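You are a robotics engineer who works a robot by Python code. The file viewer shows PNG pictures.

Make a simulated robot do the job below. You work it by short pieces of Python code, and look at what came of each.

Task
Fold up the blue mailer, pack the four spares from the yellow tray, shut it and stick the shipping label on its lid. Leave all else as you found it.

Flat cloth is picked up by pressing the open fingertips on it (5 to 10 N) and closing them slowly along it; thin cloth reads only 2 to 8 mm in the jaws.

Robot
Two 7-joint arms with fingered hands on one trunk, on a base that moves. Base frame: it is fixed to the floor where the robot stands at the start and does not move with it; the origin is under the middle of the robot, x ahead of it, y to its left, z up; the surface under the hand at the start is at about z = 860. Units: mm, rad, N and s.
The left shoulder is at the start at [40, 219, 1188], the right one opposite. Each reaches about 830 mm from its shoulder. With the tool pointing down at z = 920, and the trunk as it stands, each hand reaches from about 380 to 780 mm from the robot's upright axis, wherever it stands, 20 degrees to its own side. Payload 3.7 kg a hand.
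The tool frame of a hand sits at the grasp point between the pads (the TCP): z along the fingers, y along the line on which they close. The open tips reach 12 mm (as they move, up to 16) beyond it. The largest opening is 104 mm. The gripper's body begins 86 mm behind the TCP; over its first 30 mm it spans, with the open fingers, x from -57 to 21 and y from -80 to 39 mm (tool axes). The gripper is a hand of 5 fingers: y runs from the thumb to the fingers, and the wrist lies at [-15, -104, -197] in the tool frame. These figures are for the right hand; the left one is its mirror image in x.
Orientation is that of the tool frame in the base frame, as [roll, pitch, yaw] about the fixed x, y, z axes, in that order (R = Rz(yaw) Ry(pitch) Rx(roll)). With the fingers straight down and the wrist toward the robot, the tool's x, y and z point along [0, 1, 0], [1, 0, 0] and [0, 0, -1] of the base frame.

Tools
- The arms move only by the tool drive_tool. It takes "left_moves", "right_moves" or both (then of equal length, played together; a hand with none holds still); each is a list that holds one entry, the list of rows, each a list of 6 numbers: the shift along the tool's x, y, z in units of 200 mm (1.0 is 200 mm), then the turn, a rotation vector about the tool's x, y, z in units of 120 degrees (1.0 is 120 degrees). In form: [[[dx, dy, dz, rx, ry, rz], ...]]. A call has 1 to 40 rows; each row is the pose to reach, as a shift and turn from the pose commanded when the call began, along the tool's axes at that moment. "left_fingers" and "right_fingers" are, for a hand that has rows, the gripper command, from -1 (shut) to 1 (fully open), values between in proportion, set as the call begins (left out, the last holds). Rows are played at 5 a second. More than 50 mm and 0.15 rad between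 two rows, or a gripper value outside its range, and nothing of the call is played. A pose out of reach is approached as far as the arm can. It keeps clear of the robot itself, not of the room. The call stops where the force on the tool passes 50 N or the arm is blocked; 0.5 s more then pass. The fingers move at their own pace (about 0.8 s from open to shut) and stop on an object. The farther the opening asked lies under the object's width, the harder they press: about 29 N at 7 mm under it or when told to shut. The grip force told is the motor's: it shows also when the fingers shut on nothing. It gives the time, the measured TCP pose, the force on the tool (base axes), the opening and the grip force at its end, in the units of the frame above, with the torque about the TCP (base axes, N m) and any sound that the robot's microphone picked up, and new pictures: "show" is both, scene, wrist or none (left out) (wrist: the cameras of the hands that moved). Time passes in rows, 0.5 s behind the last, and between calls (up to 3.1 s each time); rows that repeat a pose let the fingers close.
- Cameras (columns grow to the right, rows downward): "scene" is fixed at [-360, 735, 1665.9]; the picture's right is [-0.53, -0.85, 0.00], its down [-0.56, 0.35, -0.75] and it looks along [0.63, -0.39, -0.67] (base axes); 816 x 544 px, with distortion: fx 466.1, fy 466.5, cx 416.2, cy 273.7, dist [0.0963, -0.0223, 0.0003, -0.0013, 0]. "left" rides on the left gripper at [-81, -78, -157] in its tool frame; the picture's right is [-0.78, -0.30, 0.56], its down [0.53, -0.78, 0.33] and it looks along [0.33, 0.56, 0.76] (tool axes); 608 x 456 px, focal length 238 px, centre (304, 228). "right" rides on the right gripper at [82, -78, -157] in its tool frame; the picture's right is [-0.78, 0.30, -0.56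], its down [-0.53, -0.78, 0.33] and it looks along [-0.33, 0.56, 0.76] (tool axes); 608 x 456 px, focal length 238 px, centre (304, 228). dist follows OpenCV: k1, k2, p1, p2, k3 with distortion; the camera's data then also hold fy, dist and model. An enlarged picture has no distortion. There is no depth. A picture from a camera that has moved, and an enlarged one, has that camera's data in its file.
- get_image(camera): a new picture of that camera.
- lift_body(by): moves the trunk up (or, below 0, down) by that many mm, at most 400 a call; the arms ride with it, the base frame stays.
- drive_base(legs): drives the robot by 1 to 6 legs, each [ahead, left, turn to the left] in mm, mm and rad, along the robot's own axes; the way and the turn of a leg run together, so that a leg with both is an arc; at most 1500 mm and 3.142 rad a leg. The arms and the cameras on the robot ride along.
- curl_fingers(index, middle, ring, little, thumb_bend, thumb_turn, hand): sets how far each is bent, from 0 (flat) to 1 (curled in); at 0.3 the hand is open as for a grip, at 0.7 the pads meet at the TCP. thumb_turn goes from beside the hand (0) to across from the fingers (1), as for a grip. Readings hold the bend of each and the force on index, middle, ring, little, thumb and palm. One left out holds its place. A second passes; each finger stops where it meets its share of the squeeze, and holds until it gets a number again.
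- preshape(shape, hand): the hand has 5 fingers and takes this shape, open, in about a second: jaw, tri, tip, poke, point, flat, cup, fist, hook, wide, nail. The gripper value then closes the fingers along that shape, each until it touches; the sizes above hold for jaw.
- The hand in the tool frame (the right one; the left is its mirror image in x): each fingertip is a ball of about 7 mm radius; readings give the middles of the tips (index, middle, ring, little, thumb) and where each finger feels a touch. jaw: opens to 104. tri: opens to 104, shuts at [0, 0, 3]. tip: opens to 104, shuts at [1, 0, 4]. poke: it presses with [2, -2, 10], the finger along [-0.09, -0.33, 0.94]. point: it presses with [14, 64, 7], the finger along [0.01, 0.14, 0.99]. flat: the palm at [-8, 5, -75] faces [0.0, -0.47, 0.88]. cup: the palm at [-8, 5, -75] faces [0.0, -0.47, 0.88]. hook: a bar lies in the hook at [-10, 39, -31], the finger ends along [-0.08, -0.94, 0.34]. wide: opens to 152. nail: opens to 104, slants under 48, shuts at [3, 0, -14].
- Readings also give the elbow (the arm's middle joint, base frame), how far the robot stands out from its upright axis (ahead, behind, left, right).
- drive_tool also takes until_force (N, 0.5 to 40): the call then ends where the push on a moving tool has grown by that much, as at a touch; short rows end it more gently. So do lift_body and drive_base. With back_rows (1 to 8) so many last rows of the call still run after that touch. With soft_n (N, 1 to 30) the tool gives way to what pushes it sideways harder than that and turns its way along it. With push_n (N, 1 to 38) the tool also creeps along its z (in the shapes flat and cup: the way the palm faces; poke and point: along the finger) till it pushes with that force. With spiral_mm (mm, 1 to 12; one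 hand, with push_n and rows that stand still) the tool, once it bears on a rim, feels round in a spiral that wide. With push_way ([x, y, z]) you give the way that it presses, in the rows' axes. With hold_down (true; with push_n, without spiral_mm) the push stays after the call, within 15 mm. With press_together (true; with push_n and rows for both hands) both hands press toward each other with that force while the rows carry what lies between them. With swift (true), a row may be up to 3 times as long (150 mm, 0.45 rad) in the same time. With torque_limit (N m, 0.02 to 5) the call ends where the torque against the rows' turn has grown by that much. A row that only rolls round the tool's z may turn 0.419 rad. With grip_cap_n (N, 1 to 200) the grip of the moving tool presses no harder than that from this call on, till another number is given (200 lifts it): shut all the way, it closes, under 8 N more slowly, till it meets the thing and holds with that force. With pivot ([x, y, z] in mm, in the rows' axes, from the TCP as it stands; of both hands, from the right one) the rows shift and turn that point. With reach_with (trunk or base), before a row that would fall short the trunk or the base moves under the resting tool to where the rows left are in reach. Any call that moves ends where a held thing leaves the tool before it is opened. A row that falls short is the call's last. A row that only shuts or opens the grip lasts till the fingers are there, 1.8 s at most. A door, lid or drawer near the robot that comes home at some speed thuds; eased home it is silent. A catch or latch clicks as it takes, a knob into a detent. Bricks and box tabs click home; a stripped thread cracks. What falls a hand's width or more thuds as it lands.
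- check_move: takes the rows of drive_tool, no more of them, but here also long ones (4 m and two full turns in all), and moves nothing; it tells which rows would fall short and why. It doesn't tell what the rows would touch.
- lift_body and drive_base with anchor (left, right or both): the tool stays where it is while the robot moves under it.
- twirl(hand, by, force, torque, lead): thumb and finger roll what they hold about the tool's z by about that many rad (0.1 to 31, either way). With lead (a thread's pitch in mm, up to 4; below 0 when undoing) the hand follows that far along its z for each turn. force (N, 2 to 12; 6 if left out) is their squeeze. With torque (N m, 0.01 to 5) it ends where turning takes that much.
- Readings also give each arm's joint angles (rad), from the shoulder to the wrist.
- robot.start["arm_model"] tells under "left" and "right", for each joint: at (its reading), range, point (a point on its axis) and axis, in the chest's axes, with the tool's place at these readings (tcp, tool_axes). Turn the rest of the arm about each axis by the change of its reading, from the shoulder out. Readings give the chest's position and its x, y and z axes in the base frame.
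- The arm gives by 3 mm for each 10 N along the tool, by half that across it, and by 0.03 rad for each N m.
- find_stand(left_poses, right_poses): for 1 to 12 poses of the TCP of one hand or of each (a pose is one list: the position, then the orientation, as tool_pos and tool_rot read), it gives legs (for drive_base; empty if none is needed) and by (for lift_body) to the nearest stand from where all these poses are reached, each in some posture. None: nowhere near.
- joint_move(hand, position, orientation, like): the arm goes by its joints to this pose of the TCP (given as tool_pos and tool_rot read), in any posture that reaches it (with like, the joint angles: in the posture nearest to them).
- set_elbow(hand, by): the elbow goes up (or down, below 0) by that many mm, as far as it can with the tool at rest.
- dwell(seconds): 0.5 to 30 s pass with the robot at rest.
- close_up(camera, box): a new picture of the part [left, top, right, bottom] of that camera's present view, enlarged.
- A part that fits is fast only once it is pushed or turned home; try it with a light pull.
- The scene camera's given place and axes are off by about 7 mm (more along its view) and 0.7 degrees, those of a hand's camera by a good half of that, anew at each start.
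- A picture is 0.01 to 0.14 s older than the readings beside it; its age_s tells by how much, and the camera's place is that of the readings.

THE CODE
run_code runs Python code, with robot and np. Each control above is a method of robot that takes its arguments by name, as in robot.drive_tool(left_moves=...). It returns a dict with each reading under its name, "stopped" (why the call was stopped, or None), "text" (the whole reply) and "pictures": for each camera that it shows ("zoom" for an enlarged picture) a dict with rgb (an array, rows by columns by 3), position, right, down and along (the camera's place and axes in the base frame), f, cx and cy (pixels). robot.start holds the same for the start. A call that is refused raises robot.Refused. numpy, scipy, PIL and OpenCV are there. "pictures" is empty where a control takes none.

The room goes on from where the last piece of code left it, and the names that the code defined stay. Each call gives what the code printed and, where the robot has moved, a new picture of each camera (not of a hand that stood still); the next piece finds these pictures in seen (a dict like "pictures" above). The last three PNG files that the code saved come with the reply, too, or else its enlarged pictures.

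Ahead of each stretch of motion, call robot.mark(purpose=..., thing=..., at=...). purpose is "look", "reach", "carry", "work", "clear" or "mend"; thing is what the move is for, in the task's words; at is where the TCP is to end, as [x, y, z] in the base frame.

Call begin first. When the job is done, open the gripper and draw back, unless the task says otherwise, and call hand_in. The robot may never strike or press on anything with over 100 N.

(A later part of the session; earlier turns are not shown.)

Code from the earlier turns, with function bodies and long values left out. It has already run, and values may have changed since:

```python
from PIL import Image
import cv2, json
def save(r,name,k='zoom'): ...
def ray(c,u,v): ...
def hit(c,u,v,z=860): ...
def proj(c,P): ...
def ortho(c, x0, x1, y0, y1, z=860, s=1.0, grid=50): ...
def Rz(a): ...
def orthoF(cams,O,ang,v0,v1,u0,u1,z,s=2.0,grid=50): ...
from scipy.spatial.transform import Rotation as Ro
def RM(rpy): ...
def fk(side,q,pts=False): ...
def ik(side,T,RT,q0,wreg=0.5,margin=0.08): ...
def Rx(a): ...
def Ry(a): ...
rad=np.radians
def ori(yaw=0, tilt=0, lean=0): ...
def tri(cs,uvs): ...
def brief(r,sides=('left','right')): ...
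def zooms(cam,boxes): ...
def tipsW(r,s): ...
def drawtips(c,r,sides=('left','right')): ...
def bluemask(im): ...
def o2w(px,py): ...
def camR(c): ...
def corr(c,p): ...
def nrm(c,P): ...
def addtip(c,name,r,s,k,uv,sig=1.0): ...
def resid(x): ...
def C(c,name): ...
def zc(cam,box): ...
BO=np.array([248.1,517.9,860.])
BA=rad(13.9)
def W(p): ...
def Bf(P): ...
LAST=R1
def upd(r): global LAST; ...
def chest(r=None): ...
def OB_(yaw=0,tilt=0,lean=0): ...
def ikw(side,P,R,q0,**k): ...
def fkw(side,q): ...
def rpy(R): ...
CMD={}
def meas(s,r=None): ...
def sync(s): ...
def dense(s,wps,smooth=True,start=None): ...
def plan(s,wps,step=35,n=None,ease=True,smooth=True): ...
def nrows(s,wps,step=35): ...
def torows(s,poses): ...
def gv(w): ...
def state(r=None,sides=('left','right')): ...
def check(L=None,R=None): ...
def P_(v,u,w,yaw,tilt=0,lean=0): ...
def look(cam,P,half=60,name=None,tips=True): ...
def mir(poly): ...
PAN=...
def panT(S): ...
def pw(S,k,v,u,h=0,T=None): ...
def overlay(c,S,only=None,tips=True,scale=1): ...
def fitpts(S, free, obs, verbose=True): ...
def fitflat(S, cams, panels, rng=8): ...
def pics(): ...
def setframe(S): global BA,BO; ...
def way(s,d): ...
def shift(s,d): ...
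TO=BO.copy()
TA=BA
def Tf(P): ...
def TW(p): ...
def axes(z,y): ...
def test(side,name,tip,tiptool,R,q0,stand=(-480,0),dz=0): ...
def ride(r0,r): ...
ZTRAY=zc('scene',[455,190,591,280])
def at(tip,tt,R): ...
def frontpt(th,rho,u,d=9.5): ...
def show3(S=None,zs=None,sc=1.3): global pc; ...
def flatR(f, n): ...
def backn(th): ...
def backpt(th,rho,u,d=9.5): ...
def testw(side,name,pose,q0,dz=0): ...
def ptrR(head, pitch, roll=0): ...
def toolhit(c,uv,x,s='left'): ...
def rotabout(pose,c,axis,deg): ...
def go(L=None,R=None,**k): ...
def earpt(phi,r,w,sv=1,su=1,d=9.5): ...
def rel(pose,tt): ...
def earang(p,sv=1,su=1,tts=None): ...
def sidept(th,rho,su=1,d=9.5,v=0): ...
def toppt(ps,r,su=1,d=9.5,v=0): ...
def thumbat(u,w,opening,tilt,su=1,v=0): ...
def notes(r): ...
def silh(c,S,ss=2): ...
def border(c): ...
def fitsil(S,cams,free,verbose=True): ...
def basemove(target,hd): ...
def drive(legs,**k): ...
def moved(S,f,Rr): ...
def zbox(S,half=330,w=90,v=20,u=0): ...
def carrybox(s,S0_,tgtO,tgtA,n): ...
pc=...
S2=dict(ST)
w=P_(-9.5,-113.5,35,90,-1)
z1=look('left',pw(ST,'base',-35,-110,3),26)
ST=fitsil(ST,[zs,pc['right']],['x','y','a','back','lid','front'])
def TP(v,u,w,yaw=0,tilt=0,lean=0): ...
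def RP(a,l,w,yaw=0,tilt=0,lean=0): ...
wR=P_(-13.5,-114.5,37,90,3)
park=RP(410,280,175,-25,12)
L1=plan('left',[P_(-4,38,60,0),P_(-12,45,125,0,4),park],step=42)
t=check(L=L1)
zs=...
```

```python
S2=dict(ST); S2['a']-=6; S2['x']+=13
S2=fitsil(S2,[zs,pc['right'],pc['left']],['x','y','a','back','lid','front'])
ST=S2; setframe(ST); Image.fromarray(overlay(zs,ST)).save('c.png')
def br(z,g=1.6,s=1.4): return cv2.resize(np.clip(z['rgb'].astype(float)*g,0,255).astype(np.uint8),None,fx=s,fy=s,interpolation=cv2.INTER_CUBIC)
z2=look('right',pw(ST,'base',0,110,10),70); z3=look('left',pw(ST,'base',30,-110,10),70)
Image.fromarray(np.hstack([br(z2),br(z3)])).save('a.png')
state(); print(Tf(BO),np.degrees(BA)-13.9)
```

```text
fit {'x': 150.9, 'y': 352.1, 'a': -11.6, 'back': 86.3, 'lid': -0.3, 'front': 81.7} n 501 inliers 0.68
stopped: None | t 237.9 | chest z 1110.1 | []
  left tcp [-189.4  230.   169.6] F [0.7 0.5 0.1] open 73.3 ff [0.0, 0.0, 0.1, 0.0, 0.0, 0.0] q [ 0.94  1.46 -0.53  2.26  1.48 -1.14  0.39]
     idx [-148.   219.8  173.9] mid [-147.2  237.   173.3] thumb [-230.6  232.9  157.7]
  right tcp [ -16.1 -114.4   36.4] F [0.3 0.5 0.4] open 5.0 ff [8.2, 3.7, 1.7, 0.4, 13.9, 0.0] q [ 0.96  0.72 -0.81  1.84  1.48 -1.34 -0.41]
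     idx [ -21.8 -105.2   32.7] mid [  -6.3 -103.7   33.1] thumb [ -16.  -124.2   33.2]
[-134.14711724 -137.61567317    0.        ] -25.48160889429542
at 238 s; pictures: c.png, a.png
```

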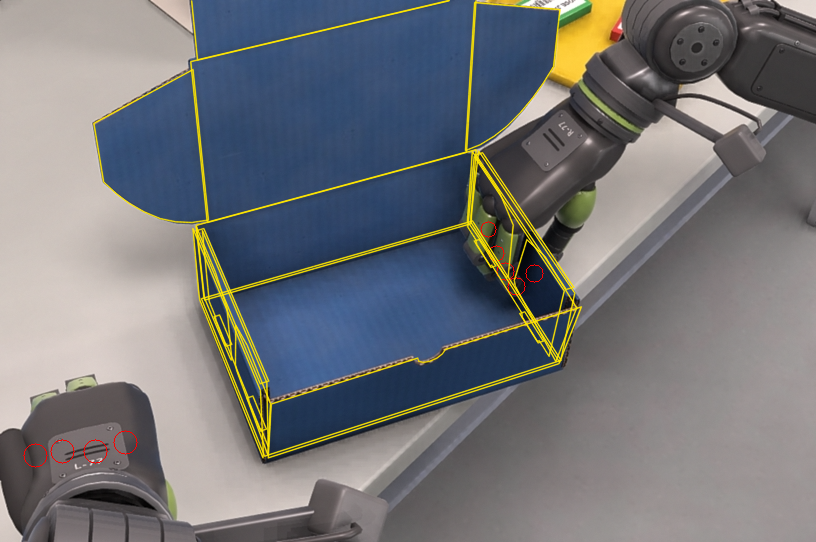

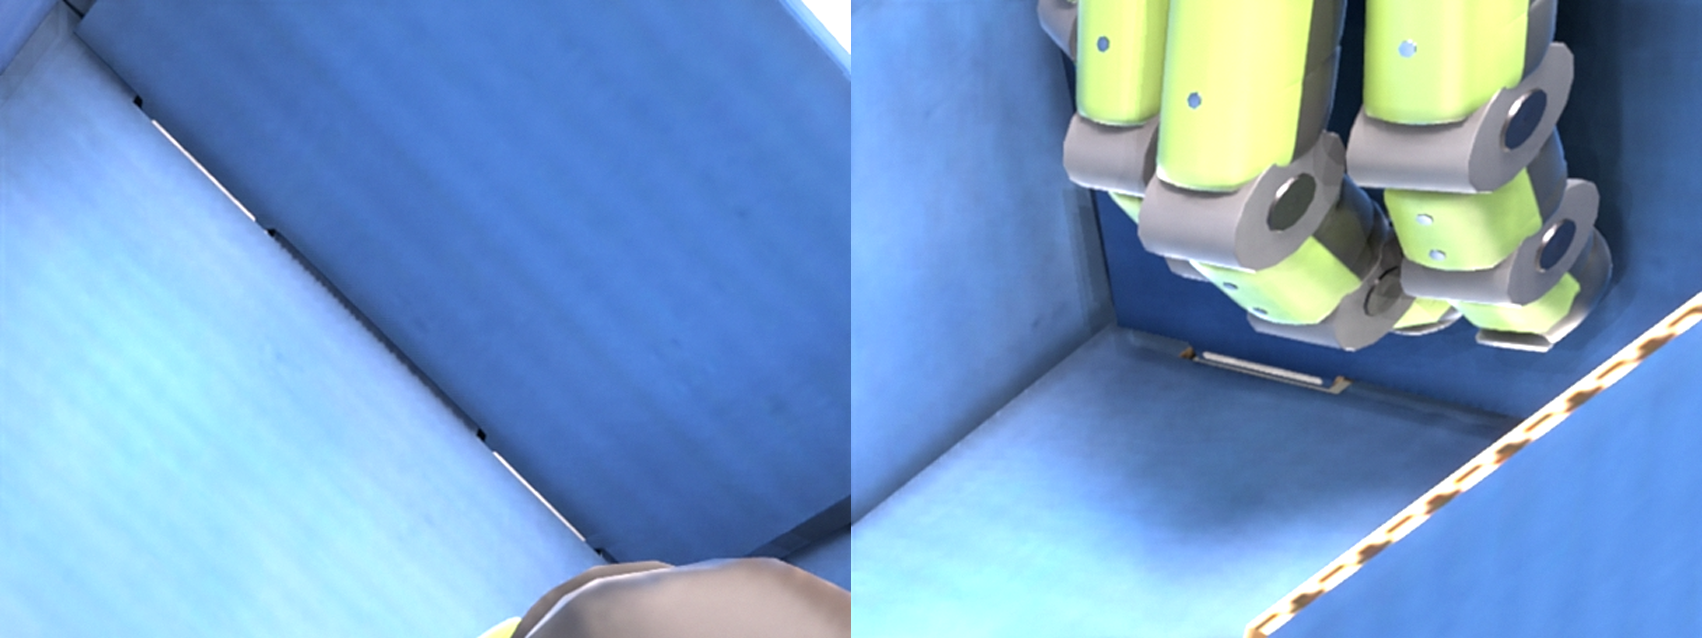

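```python
R1=carrybox('right',ST,TW((-92,-222,0)),rad(14.4),9)
R1=[(P,R@Ro.from_rotvec([1,0,0]).as_matrix().T@Ro.from_rotvec([1,0,0]).as_matrix()) for P,R in R1]
t=check(R=R1); print(Tf(R1[-1][0]))
if 'every row' in t:
    robot.mark(purpose='carry',thing='blue mailer',at=[float(x) for x in R1[-1][0]])
    r=go(R=R1)
    S2=dict(ST); S2['x'],S2['y']=TW((-95,-222,0))[:2]; S2['a']=14; S2['front']=85
    zs=zbox(S2,300,100,0,0); pc=pics()
    S2=fitsil(S2,[zs,pc['right'],pc['left']],['x','y','a','back','lid','front'])
    show3(S2,zs)
```

```text
every row is in reach
right fingertips at the last pose, as now bent (base frame): [[216.0, 173.0, 894.0], [231.0, 177.0, 894.0], [247.0, 181.0, 898.0], [262.0, 185.0, 910.0], [226.0, 155.0, 894.0]]
[-107.8852971  -336.66642236   37.        ]
stopped: None | t 240.8 | chest z 1111.2 | []
  left tcp [-189.6  229.8  169.6] F [ 1.  -0.1  0.5] open 73.3 ff [0.1, 0.0, 0.1, 0.0, 0.0, 0.0] q [ 0.94  1.46 -0.53  2.26  1.48 -1.14  0.39]
     idx [-148.3  219.7  173.9] mid [-147.5  236.9  173.3] thumb [-230.9  232.7  157.7]
  right tcp [ 108.2 -168.6   37.1] F [-0.9  0.4  0.5] open 5.3 ff [8.8, 3.9, 1.3, 0.0, 13.9, 0.1] q [ 1.22  0.53 -0.82  0.98  1.69 -1.73 -1.35]
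     idx [  99.  -162.8   33.4] mid [ 112.3 -154.7   33.8] thumb [ 113.9 -177.2   34.9]
fit {'x': 210.2, 'y': 278.6, 'a': 12.6, 'back': 84.2, 'lid': 1.1, 'front': 83.8} n 494 inliers 0.67
at 241 s; pictures: scene, right, b.png, c.png
```

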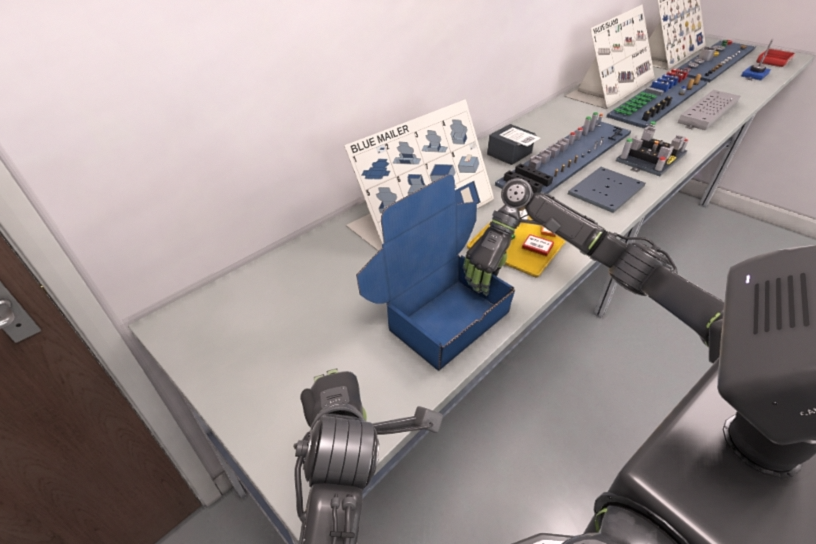

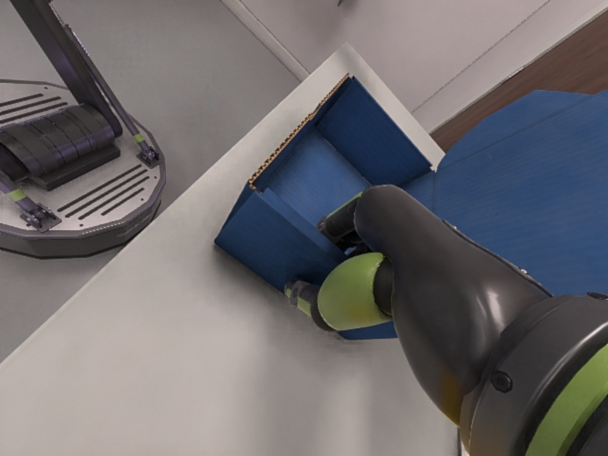

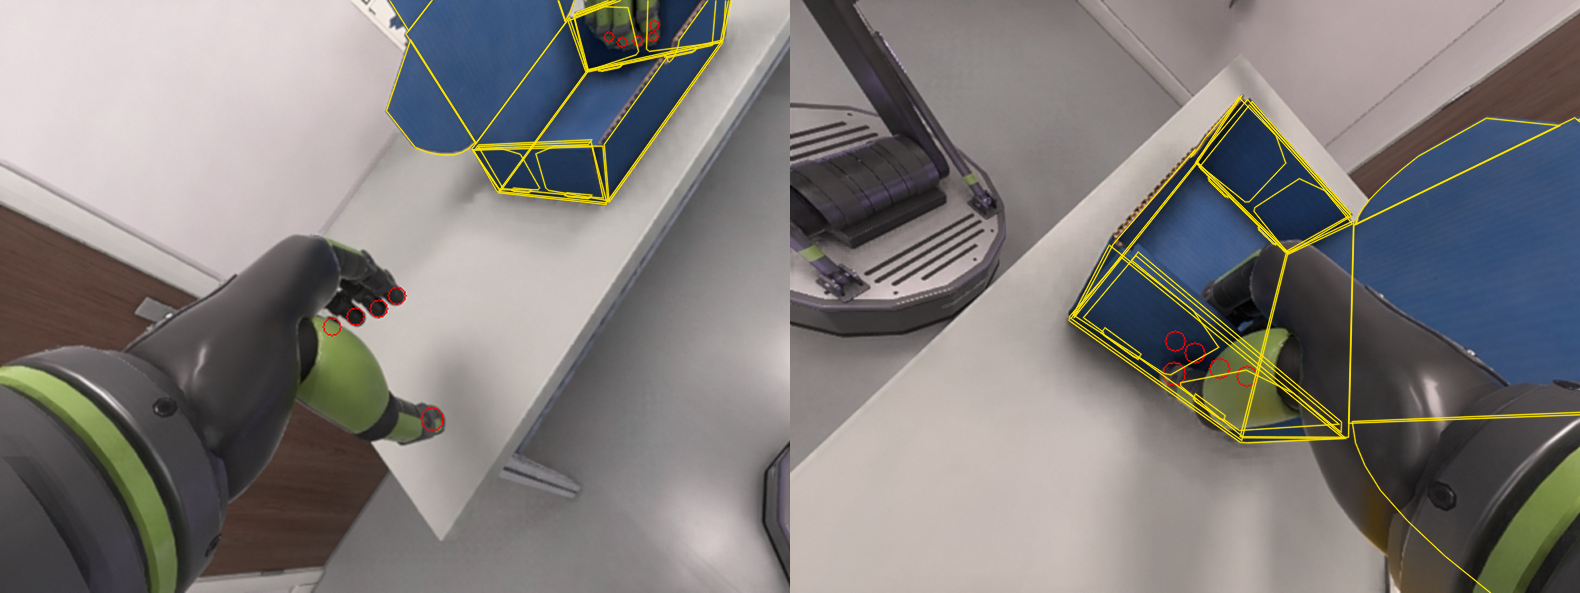

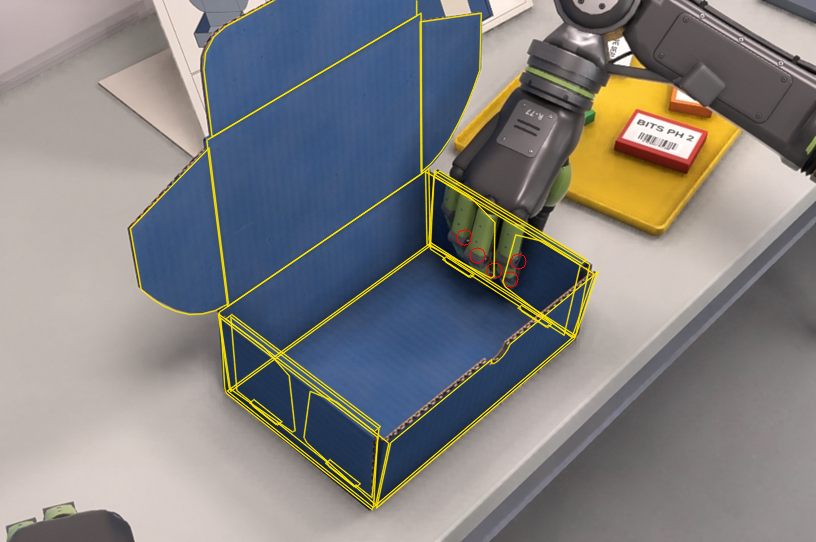

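```python
ST=S2; setframe(ST); state()
P0=Bf(CMD['right'][0]); yaw0=np.degrees(np.arctan2(*(Rz(-BA)@CMD['right'][1])[[1,0],1])); print(P0,yaw0)
u0=P0[1]
TFo=np.array([-3,21.5,4.5])
wa=P_(P0[0],u0,80,yaw0,2); wb=at((-4,u0+8,103),TFo,OB_(92,2)); wc=at((-4,u0+1.5,99),TFo,OB_(92,2))
R1=[CMD['right']]+plan('right',[wa,wb,wc],n=6)
robot.mark(purpose='work',thing='right side wall of the blue mailer',at=[float(x) for x in wc[0]-[0,0,8]])
r=go(R=R1,rw=28)
S2=dict(ST); zs=zbox(S2,300,100,0,0); pc=pics()
S2=fitsil(S2,[zs,pc['right'],pc['left']],['x','y','a','back','lid','front'])
show3(S2,zs)
z3=look('left',pw(S2,'base',0,-110,45),90); Image.fromarray(br(z3)).save('a.png')
```

```text
stopped: None | t 240.8 | chest z 1111.2 | []
  left tcp [-120.4  372.1  169.6] F [ 0.9 -0.5  0.5] open 73.3 ff [0.1, 0.0, 0.1, 0.0, 0.0, 0.0] q [ 0.94  1.46 -0.53  2.26  1.48 -1.14  0.39]
     idx [-86.8 345.9 173.9] mid [-79.1 361.2 173.3] thumb [-156.9  391.7  157.7]
  right tcp [ -12.3 -113.4   37.1] F [-0.6  0.8  0.5] open 5.3 ff [8.8, 3.9, 1.3, 0.0, 13.9, 0.1] q [ 1.22  0.53 -0.82  0.98  1.69 -1.73 -1.35]
     idx [ -18.3 -104.4   33.4] mid [  -2.8 -102.5   33.8] thumb [ -10.7 -123.6   34.9]
[ -11.1430061  -113.72241537   37.        ] 96.92282081601522
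stopped: None | t 243.4 | chest z 1111.2 | []
  left tcp [-120.3  371.9  169.6] F [ 0.  -0.4  0.4] open 73.3 ff [0.0, 0.0, 0.0, 0.0, 0.0, 0.0] q [ 0.94  1.46 -0.53  2.26  1.48 -1.14  0.39]
     idx [-86.7 345.6 173.9] mid [-78.9 361.  173.3] thumb [-156.7  391.5  157.7]
  right tcp [  -7.  -134.1  103.7] F [0.2 0.2 0.4] open 27.1 ff [0.0, 0.0, 0.0, 0.0, 0.1, 0.1] q [ 1.33  0.55 -0.78  0.97  1.69 -1.8  -1.24]
     idx [ -13.1 -113.    99.8] mid [   3.7 -113.4  100.4] thumb [  -6.4 -155.6   99.9]
fit {'x': 209.1, 'y': 278.6, 'a': 12.4, 'back': 84.1, 'lid': 1.3, 'front': 85.8} n 551 inliers 0.66
at 243 s; pictures: scene, right, b.png, c.png, a.png
```

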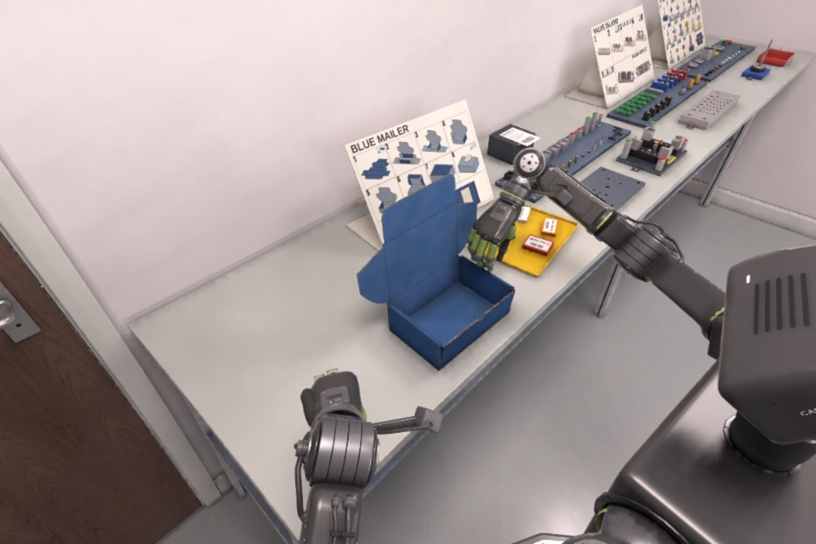

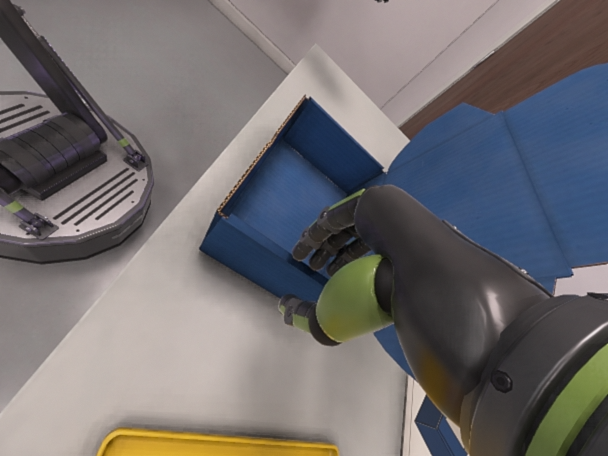

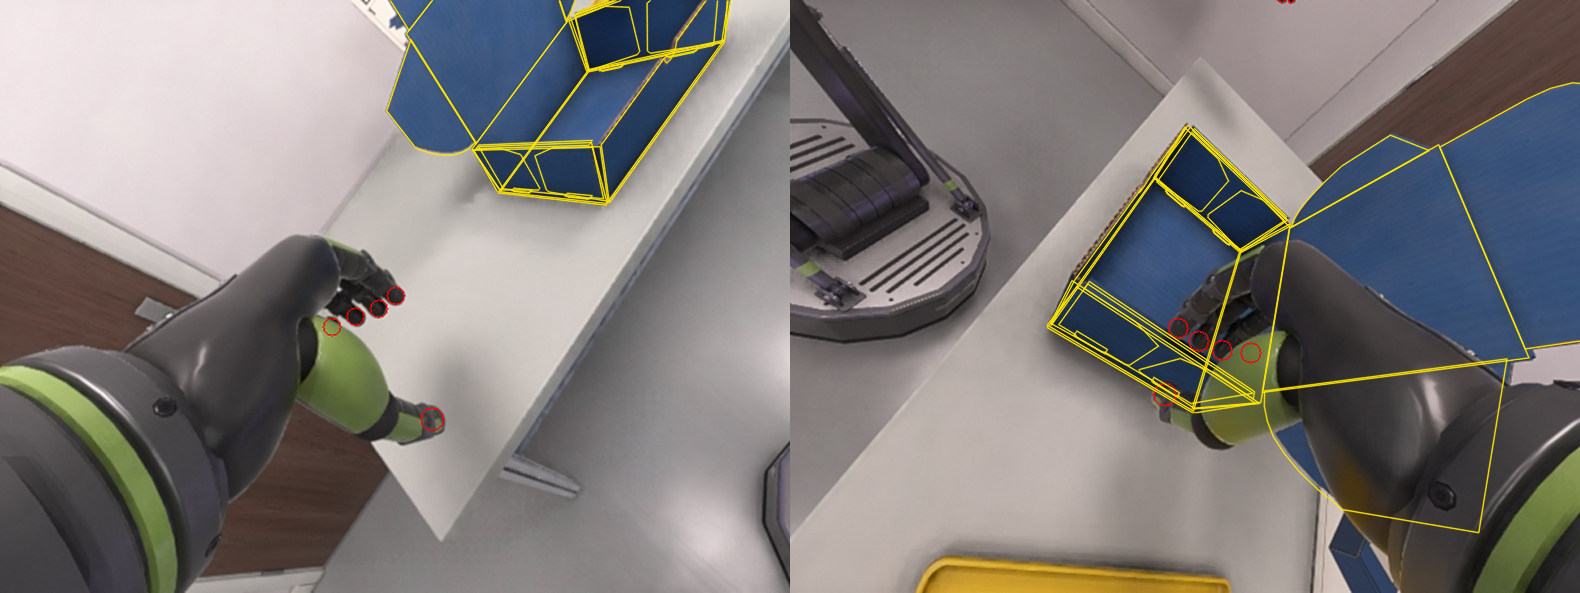

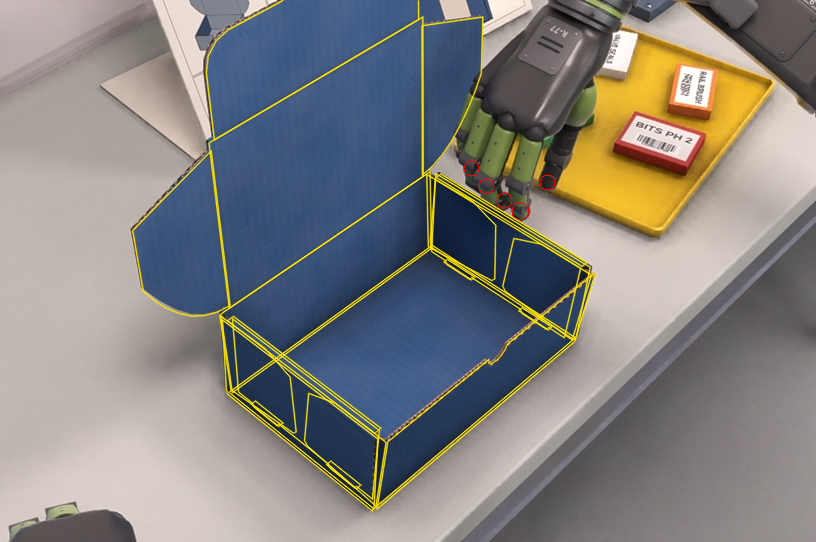

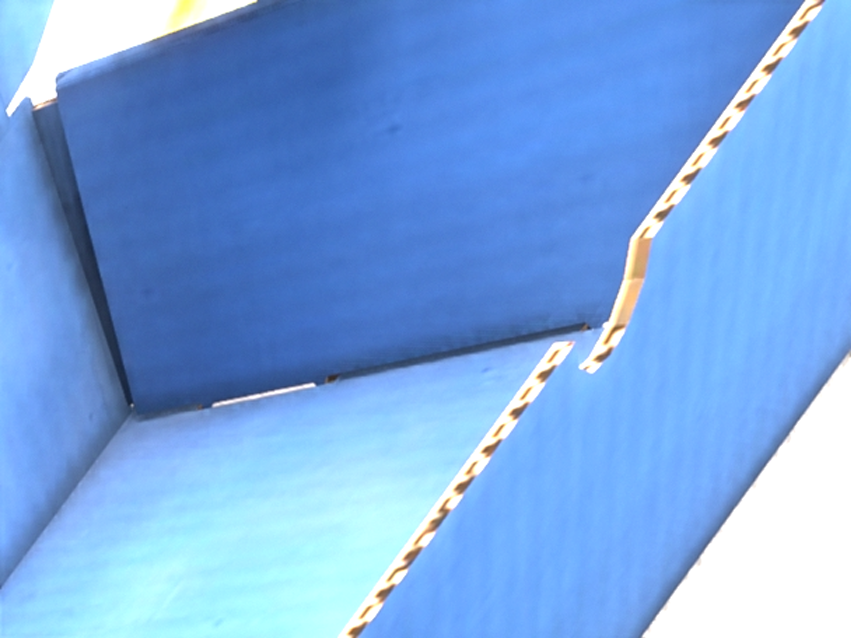

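```python
ST=S2; setframe(ST); zbefore=z3
R1=[shift('right',(0,-1,-d)) for d in (4,7,10,13,16,19)]
r=go(R=R1,until_force=11)
z3=look('left',pw(ST,'base',0,-110,45),90); Image.fromarray(np.hstack([br(zbefore),br(z3)])).save('a.png')
print(LAST['right_touch'])
```

```text
stopped: stopped in row 6 (right hand): the force on the tool changed by as much as was asked; the commanded pose now lies on the row's line, as far along as the tool got | t 245.1 | chest z 1111.2 | ['heard: click, click']
  left tcp [-120.6  371.2  169.5] F [0.4 0.4 0. ] open 73.3 ff [0.1, 0.1, 0.0, 0.1, 0.1, 0.1] q [ 0.94  1.46 -0.53  2.26  1.48 -1.14  0.39]
     idx [-87.  345.  173.9] mid [-79.2 360.4 173.2] thumb [-157.1  390.6  157.6]
  right tcp [  -5.5 -135.3   96.2] F [1.2 1.1 0.7] open 28.9 ff [1.8, 0.0, 0.0, 0.0, 0.0, 0.1] q [ 1.31  0.55 -0.78  0.96  1.68 -1.79 -1.25]
     idx [ -11.9 -114.1   92.4] mid [   4.  -114.4   92.6] thumb [  -4.9 -156.7   92.3]
[[8.2, 21.4, 11.9], None, None, None, None]
at 245 s; pictures: scene, right, a.png
```

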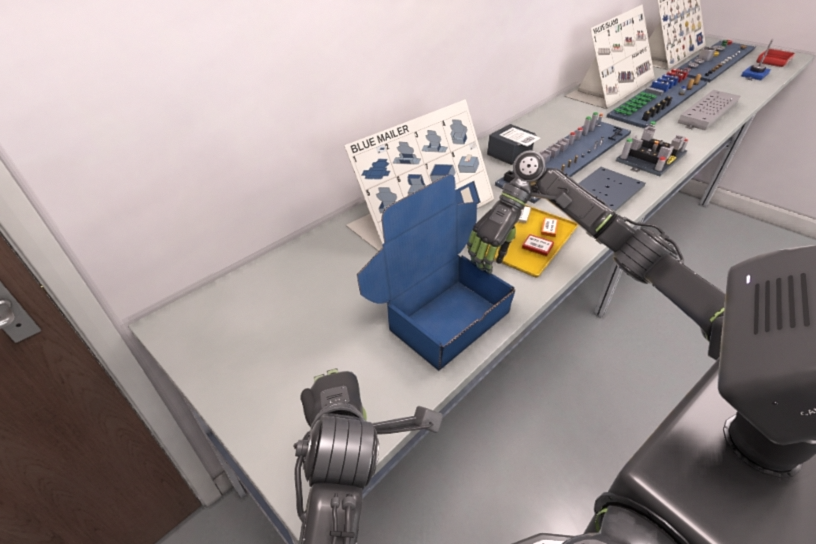

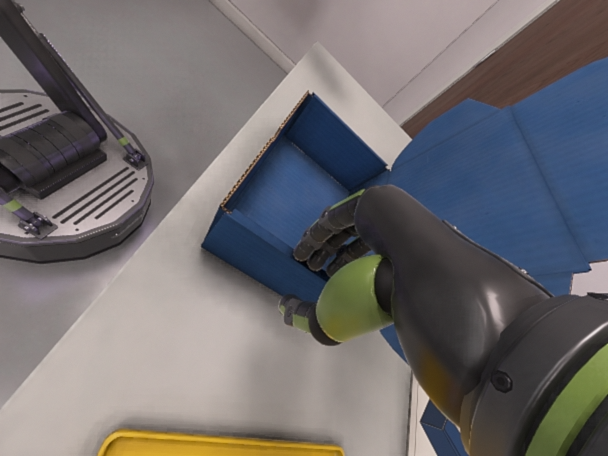

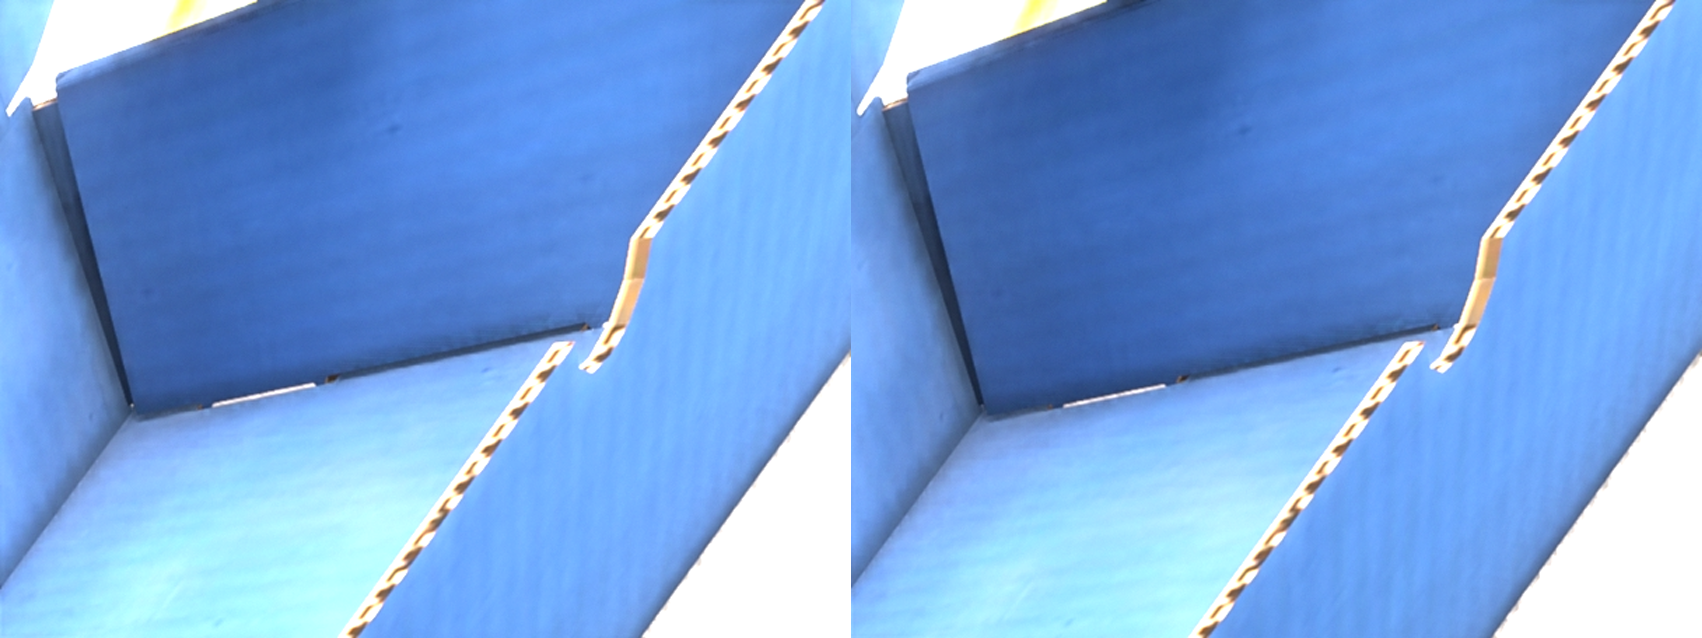

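```python
IT={'white':[(345,85),(456,105),(432,183),(315,163)],'orange':[(537,167),(621,178),(605,265),(518,251)],'green':[(187,281),(298,226),(366,271),(254,323)],'red':[(449,265),(596,311),(555,378),(404,333)]}
for k,px in IT.items():
    Q=np.array([Tf(hit(ZTRAY,u,v,882)) for u,v in px])[:,:2]
    e=[Q[(i+1)%4]-Q[i] for i in range(4)]
    print(k,np.round(Q.mean(0),1),[(round(np.linalg.norm(x),1),round(np.degrees(np.arctan2(x[1],x[0])))) for x in e])
Image.fromarray(cv2.resize(ZTRAY['rgb'],None,fx=1.6,fy=1.6,interpolation=cv2.INTER_CUBIC)).save('a.png')
Image.fromarray(orthoF([ZTRAY],TO,TA,-200,120,-780,-420,882,s=2.5)).save('b.png')
print(Tf(BO),np.degrees(BA)-13.9)
```

```text
white [  26.7 -667. ] [(np.float64(54.4), -155), (np.float64(68.7), 114), (np.float64(55.2), 27), (np.float64(70.3), -66)]
orange [ -72.5 -671.4] [(np.float64(38.9), -149), (np.float64(71.0), 115), (np.float64(38.9), 28), (np.float64(69.4), -65)]
green [  -1.4 -539.4] [(np.float64(69.6), -100), (np.float64(42.9), 171), (np.float64(67.2), 78), (np.float64(40.2), -5)]
red [ -93.1 -581.1] [(np.float64(68.3), -166), (np.float64(54.4), 103), (np.float64(67.8), 17), (np.float64(57.0), -76)]
[ -95.37281069 -222.92714843    0.        ] -1.472981468655112
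at 245 s; pictures: a.png, b.png
```

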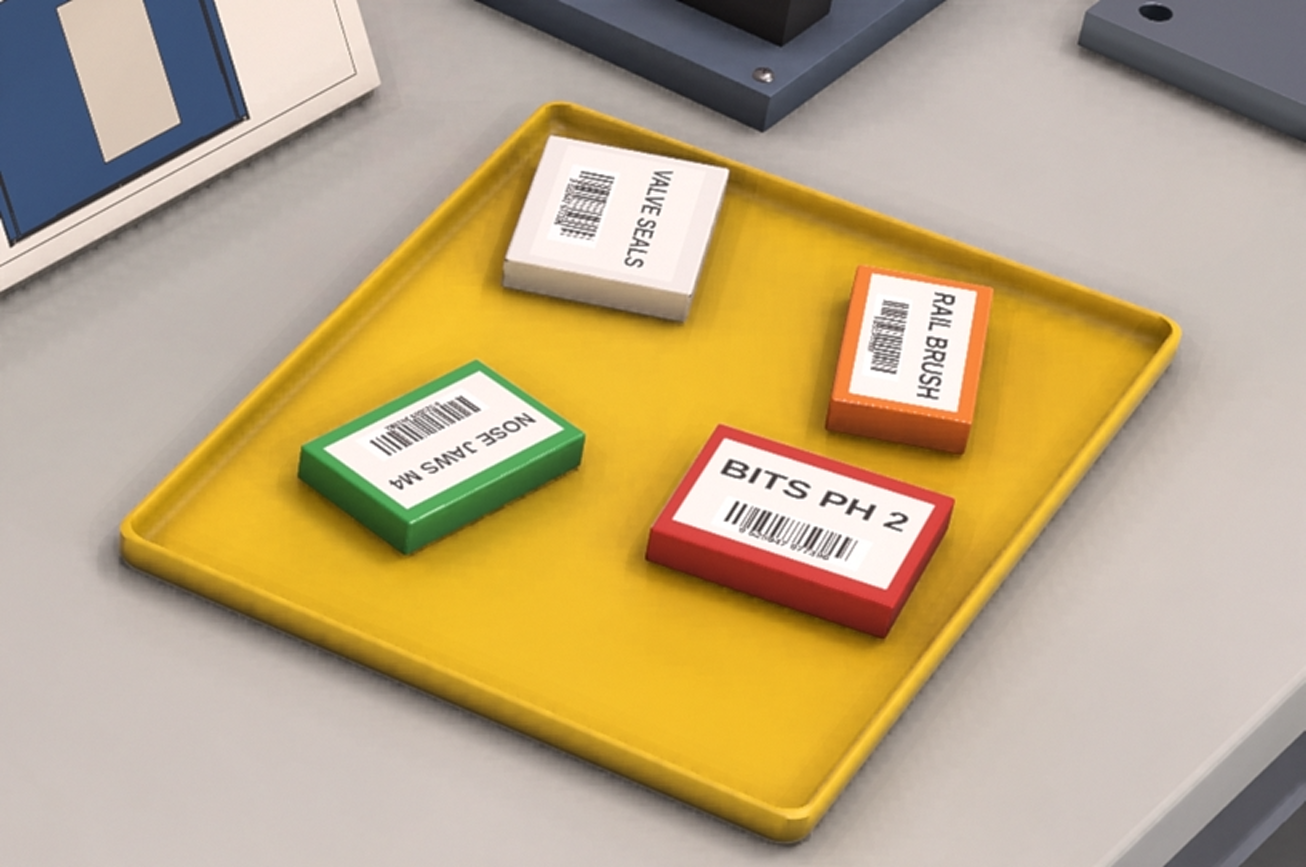

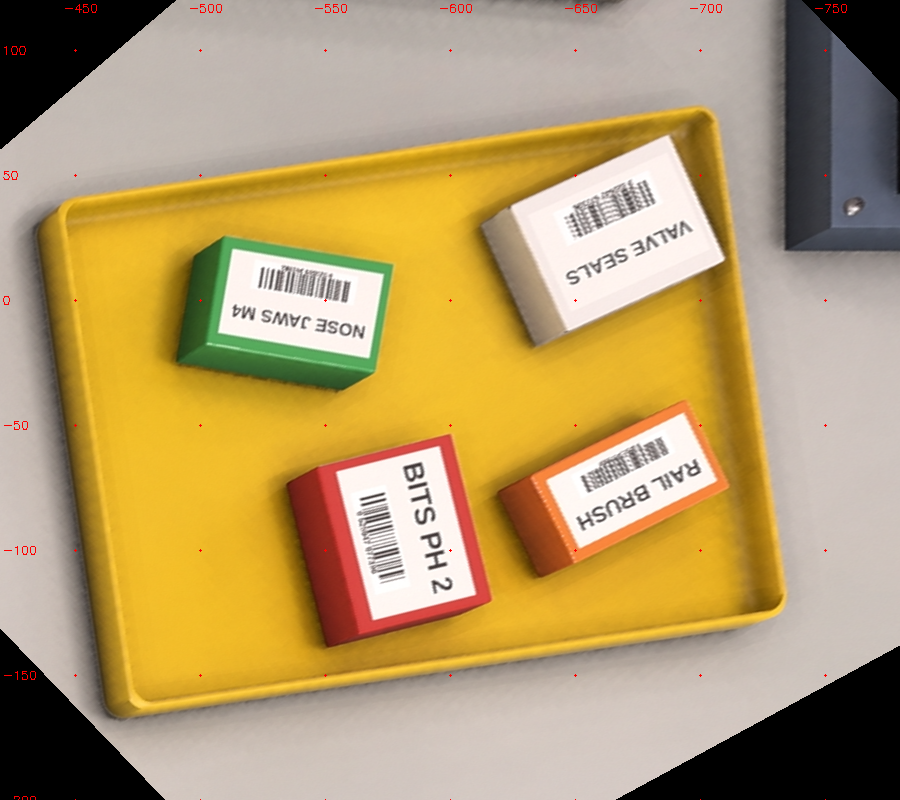

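```python
hov=RP(490,-385,125,20,0)
R1=plan('right',[shift('right',(-12,-12,22)),hov],step=44)
t=check(R=R1); print(len(R1))
leg=basemove(TW((-590,-228,0))[:2],rad(13.9)); print(leg)
if 'every row' in t:
    robot.mark(purpose='reach',thing='spares in the yellow tray',at=[float(x) for x in TW((-100,-613,125))])
    r=go(R=R1,rw=76)
    r,f,Rr=drive([leg]); state(r)
    x,y,h=LAST['robot x, y, heading']; print(Tf((x,y,860)),np.degrees(h)-13.9,Tf(meas('right')[0]))
    pc=pics()
    Image.fromarray(orthoF([pc['right']],TO,TA,-200,120,-780,-420,873,s=2.5)).save('b.png')
```

```text
every row is in reach
right fingertips at the last pose, as now bent (base frame): [[205.0, -15.0, 981.0], [213.0, -29.0, 981.0], [221.0, -44.0, 985.0], [230.0, -55.0, 997.0], [170.0, -40.0, 982.0]]
14
[57.59154131451634, -137.37306721238824, 0.09260076602721182]
stopped: None | t 249.3 | chest z 1111.1 | []
  left tcp [-121.9  372.5  170.7] F [-1.4  0.1  0.7] open 73.3 ff [0.0, 0.0, 0.0, 0.0, 0.0, 0.0] q [ 0.94  1.46 -0.53  2.26  1.48 -1.14  0.39]
     idx [-88.2 346.3 175.1] mid [-80.5 361.7 174.4] thumb [-158.4  392.   158.8]
  right tcp [ -86.1 -295.8  123.7] F [ 0.2 -1.1 -0.8] open 76.4 ff [0.1, 0.1, 0.0, 0.0, 0.0, 0.1] q [ 0.97  1.25 -0.59  1.74  1.43 -1.35  0.02]
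     idx [ -44.2 -277.7  120.3] mid [ -39.2 -293.8  120.3] thumb [-130.1 -308.3  119.9]
stopped: None | t 251.2 | chest z 1111.5 | []
  left tcp [-90.3 271.2 170.1] F [-0.1 -0.1 -0.9] open 73.3 ff [0.0, 0.0, 0.1, 0.0, 0.0, 0.0] q [ 0.94  1.46 -0.54  2.26  1.48 -1.14  0.39]
     idx [-54.4 248.2 174.4] mid [-48.1 264.2 173.7] thumb [-128.5  287.3  158.3]
  right tcp [   4.6 -389.6  123.5] F [-0.1 -0.1 -0.2] open 76.4 ff [0.1, 0.1, 0.0, 0.0, 0.0, 0.1] q [ 0.97  1.25 -0.59  1.74  1.43 -1.35  0.02]
     idx [  44.7 -367.7  120.1] mid [  51.1 -383.3  120. ] thumb [ -38.  -406.2  119.7]
[-594.48009204 -224.66828918    0.        ] -0.09171713734716036 [-100.79679014 -612.52260129  123.5       ]
at 251 s; pictures: scene, right, left, b.png
```

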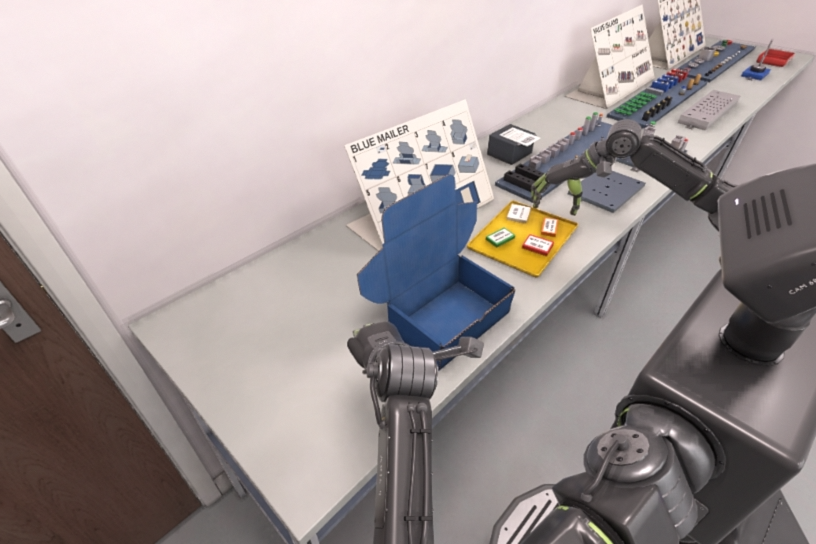

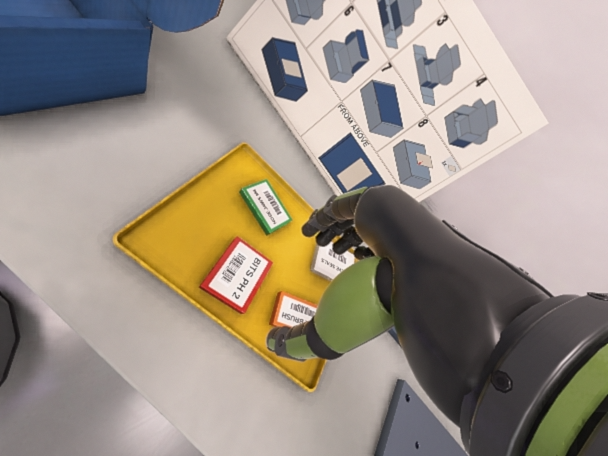

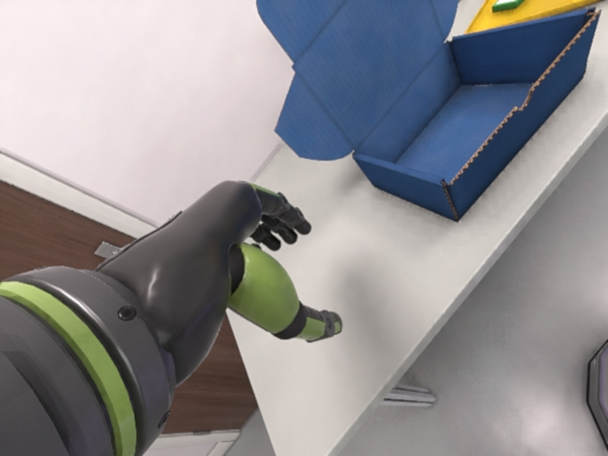

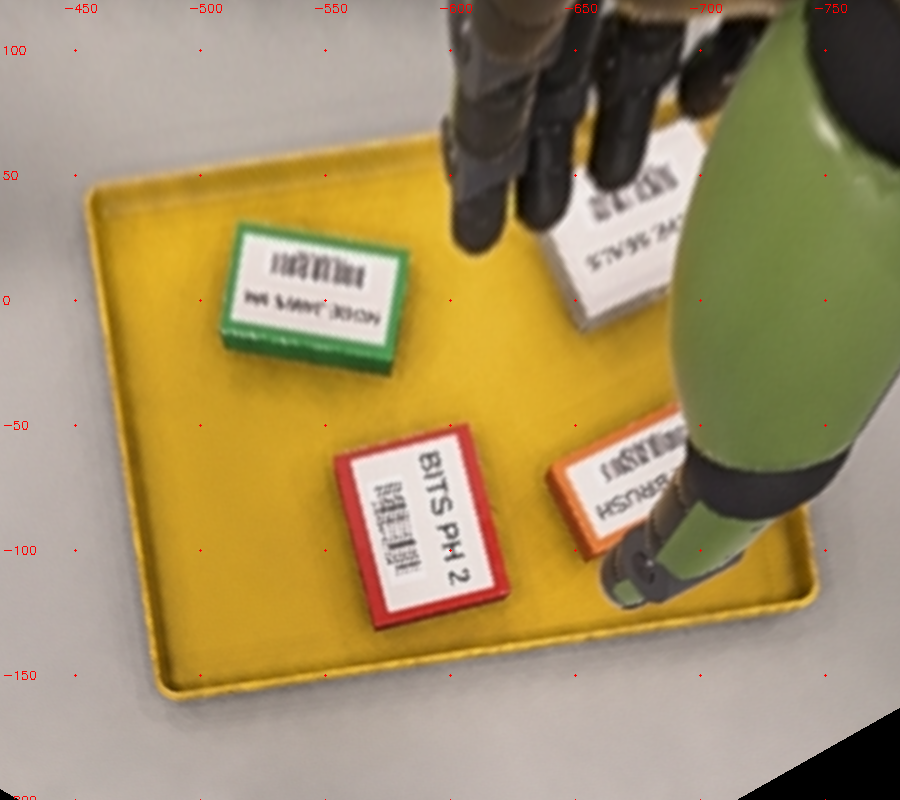

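```python
ZT2=zc('right',[180,160,380,310+30]); ZC=zc('right',[225,10,465,200])
ZT3=look('scene',TW((-35,-610,10)),150)
Image.fromarray(cv2.resize(ZC['rgb'],None,fx=2,fy=2,interpolation=cv2.INTER_CUBIC)).save('a.png')
zz=876
o1=orthoF([ZT2],TO,TA,-170,100,-760,-490,zz,s=3); o2=orthoF([ZT3],TO,TA,-170,100,-760,-490,zz,s=3)
Image.fromarray(np.hstack([o1,o2])).save('b.png')
print(Tf(ZT2['position']),Tf(ZT3['position']))
```

```text
[-196.65119499 -562.59546972  279.74055376] [-537.52873736  351.95041544  803.14601508]
at 251 s; pictures: a.png, b.png
```

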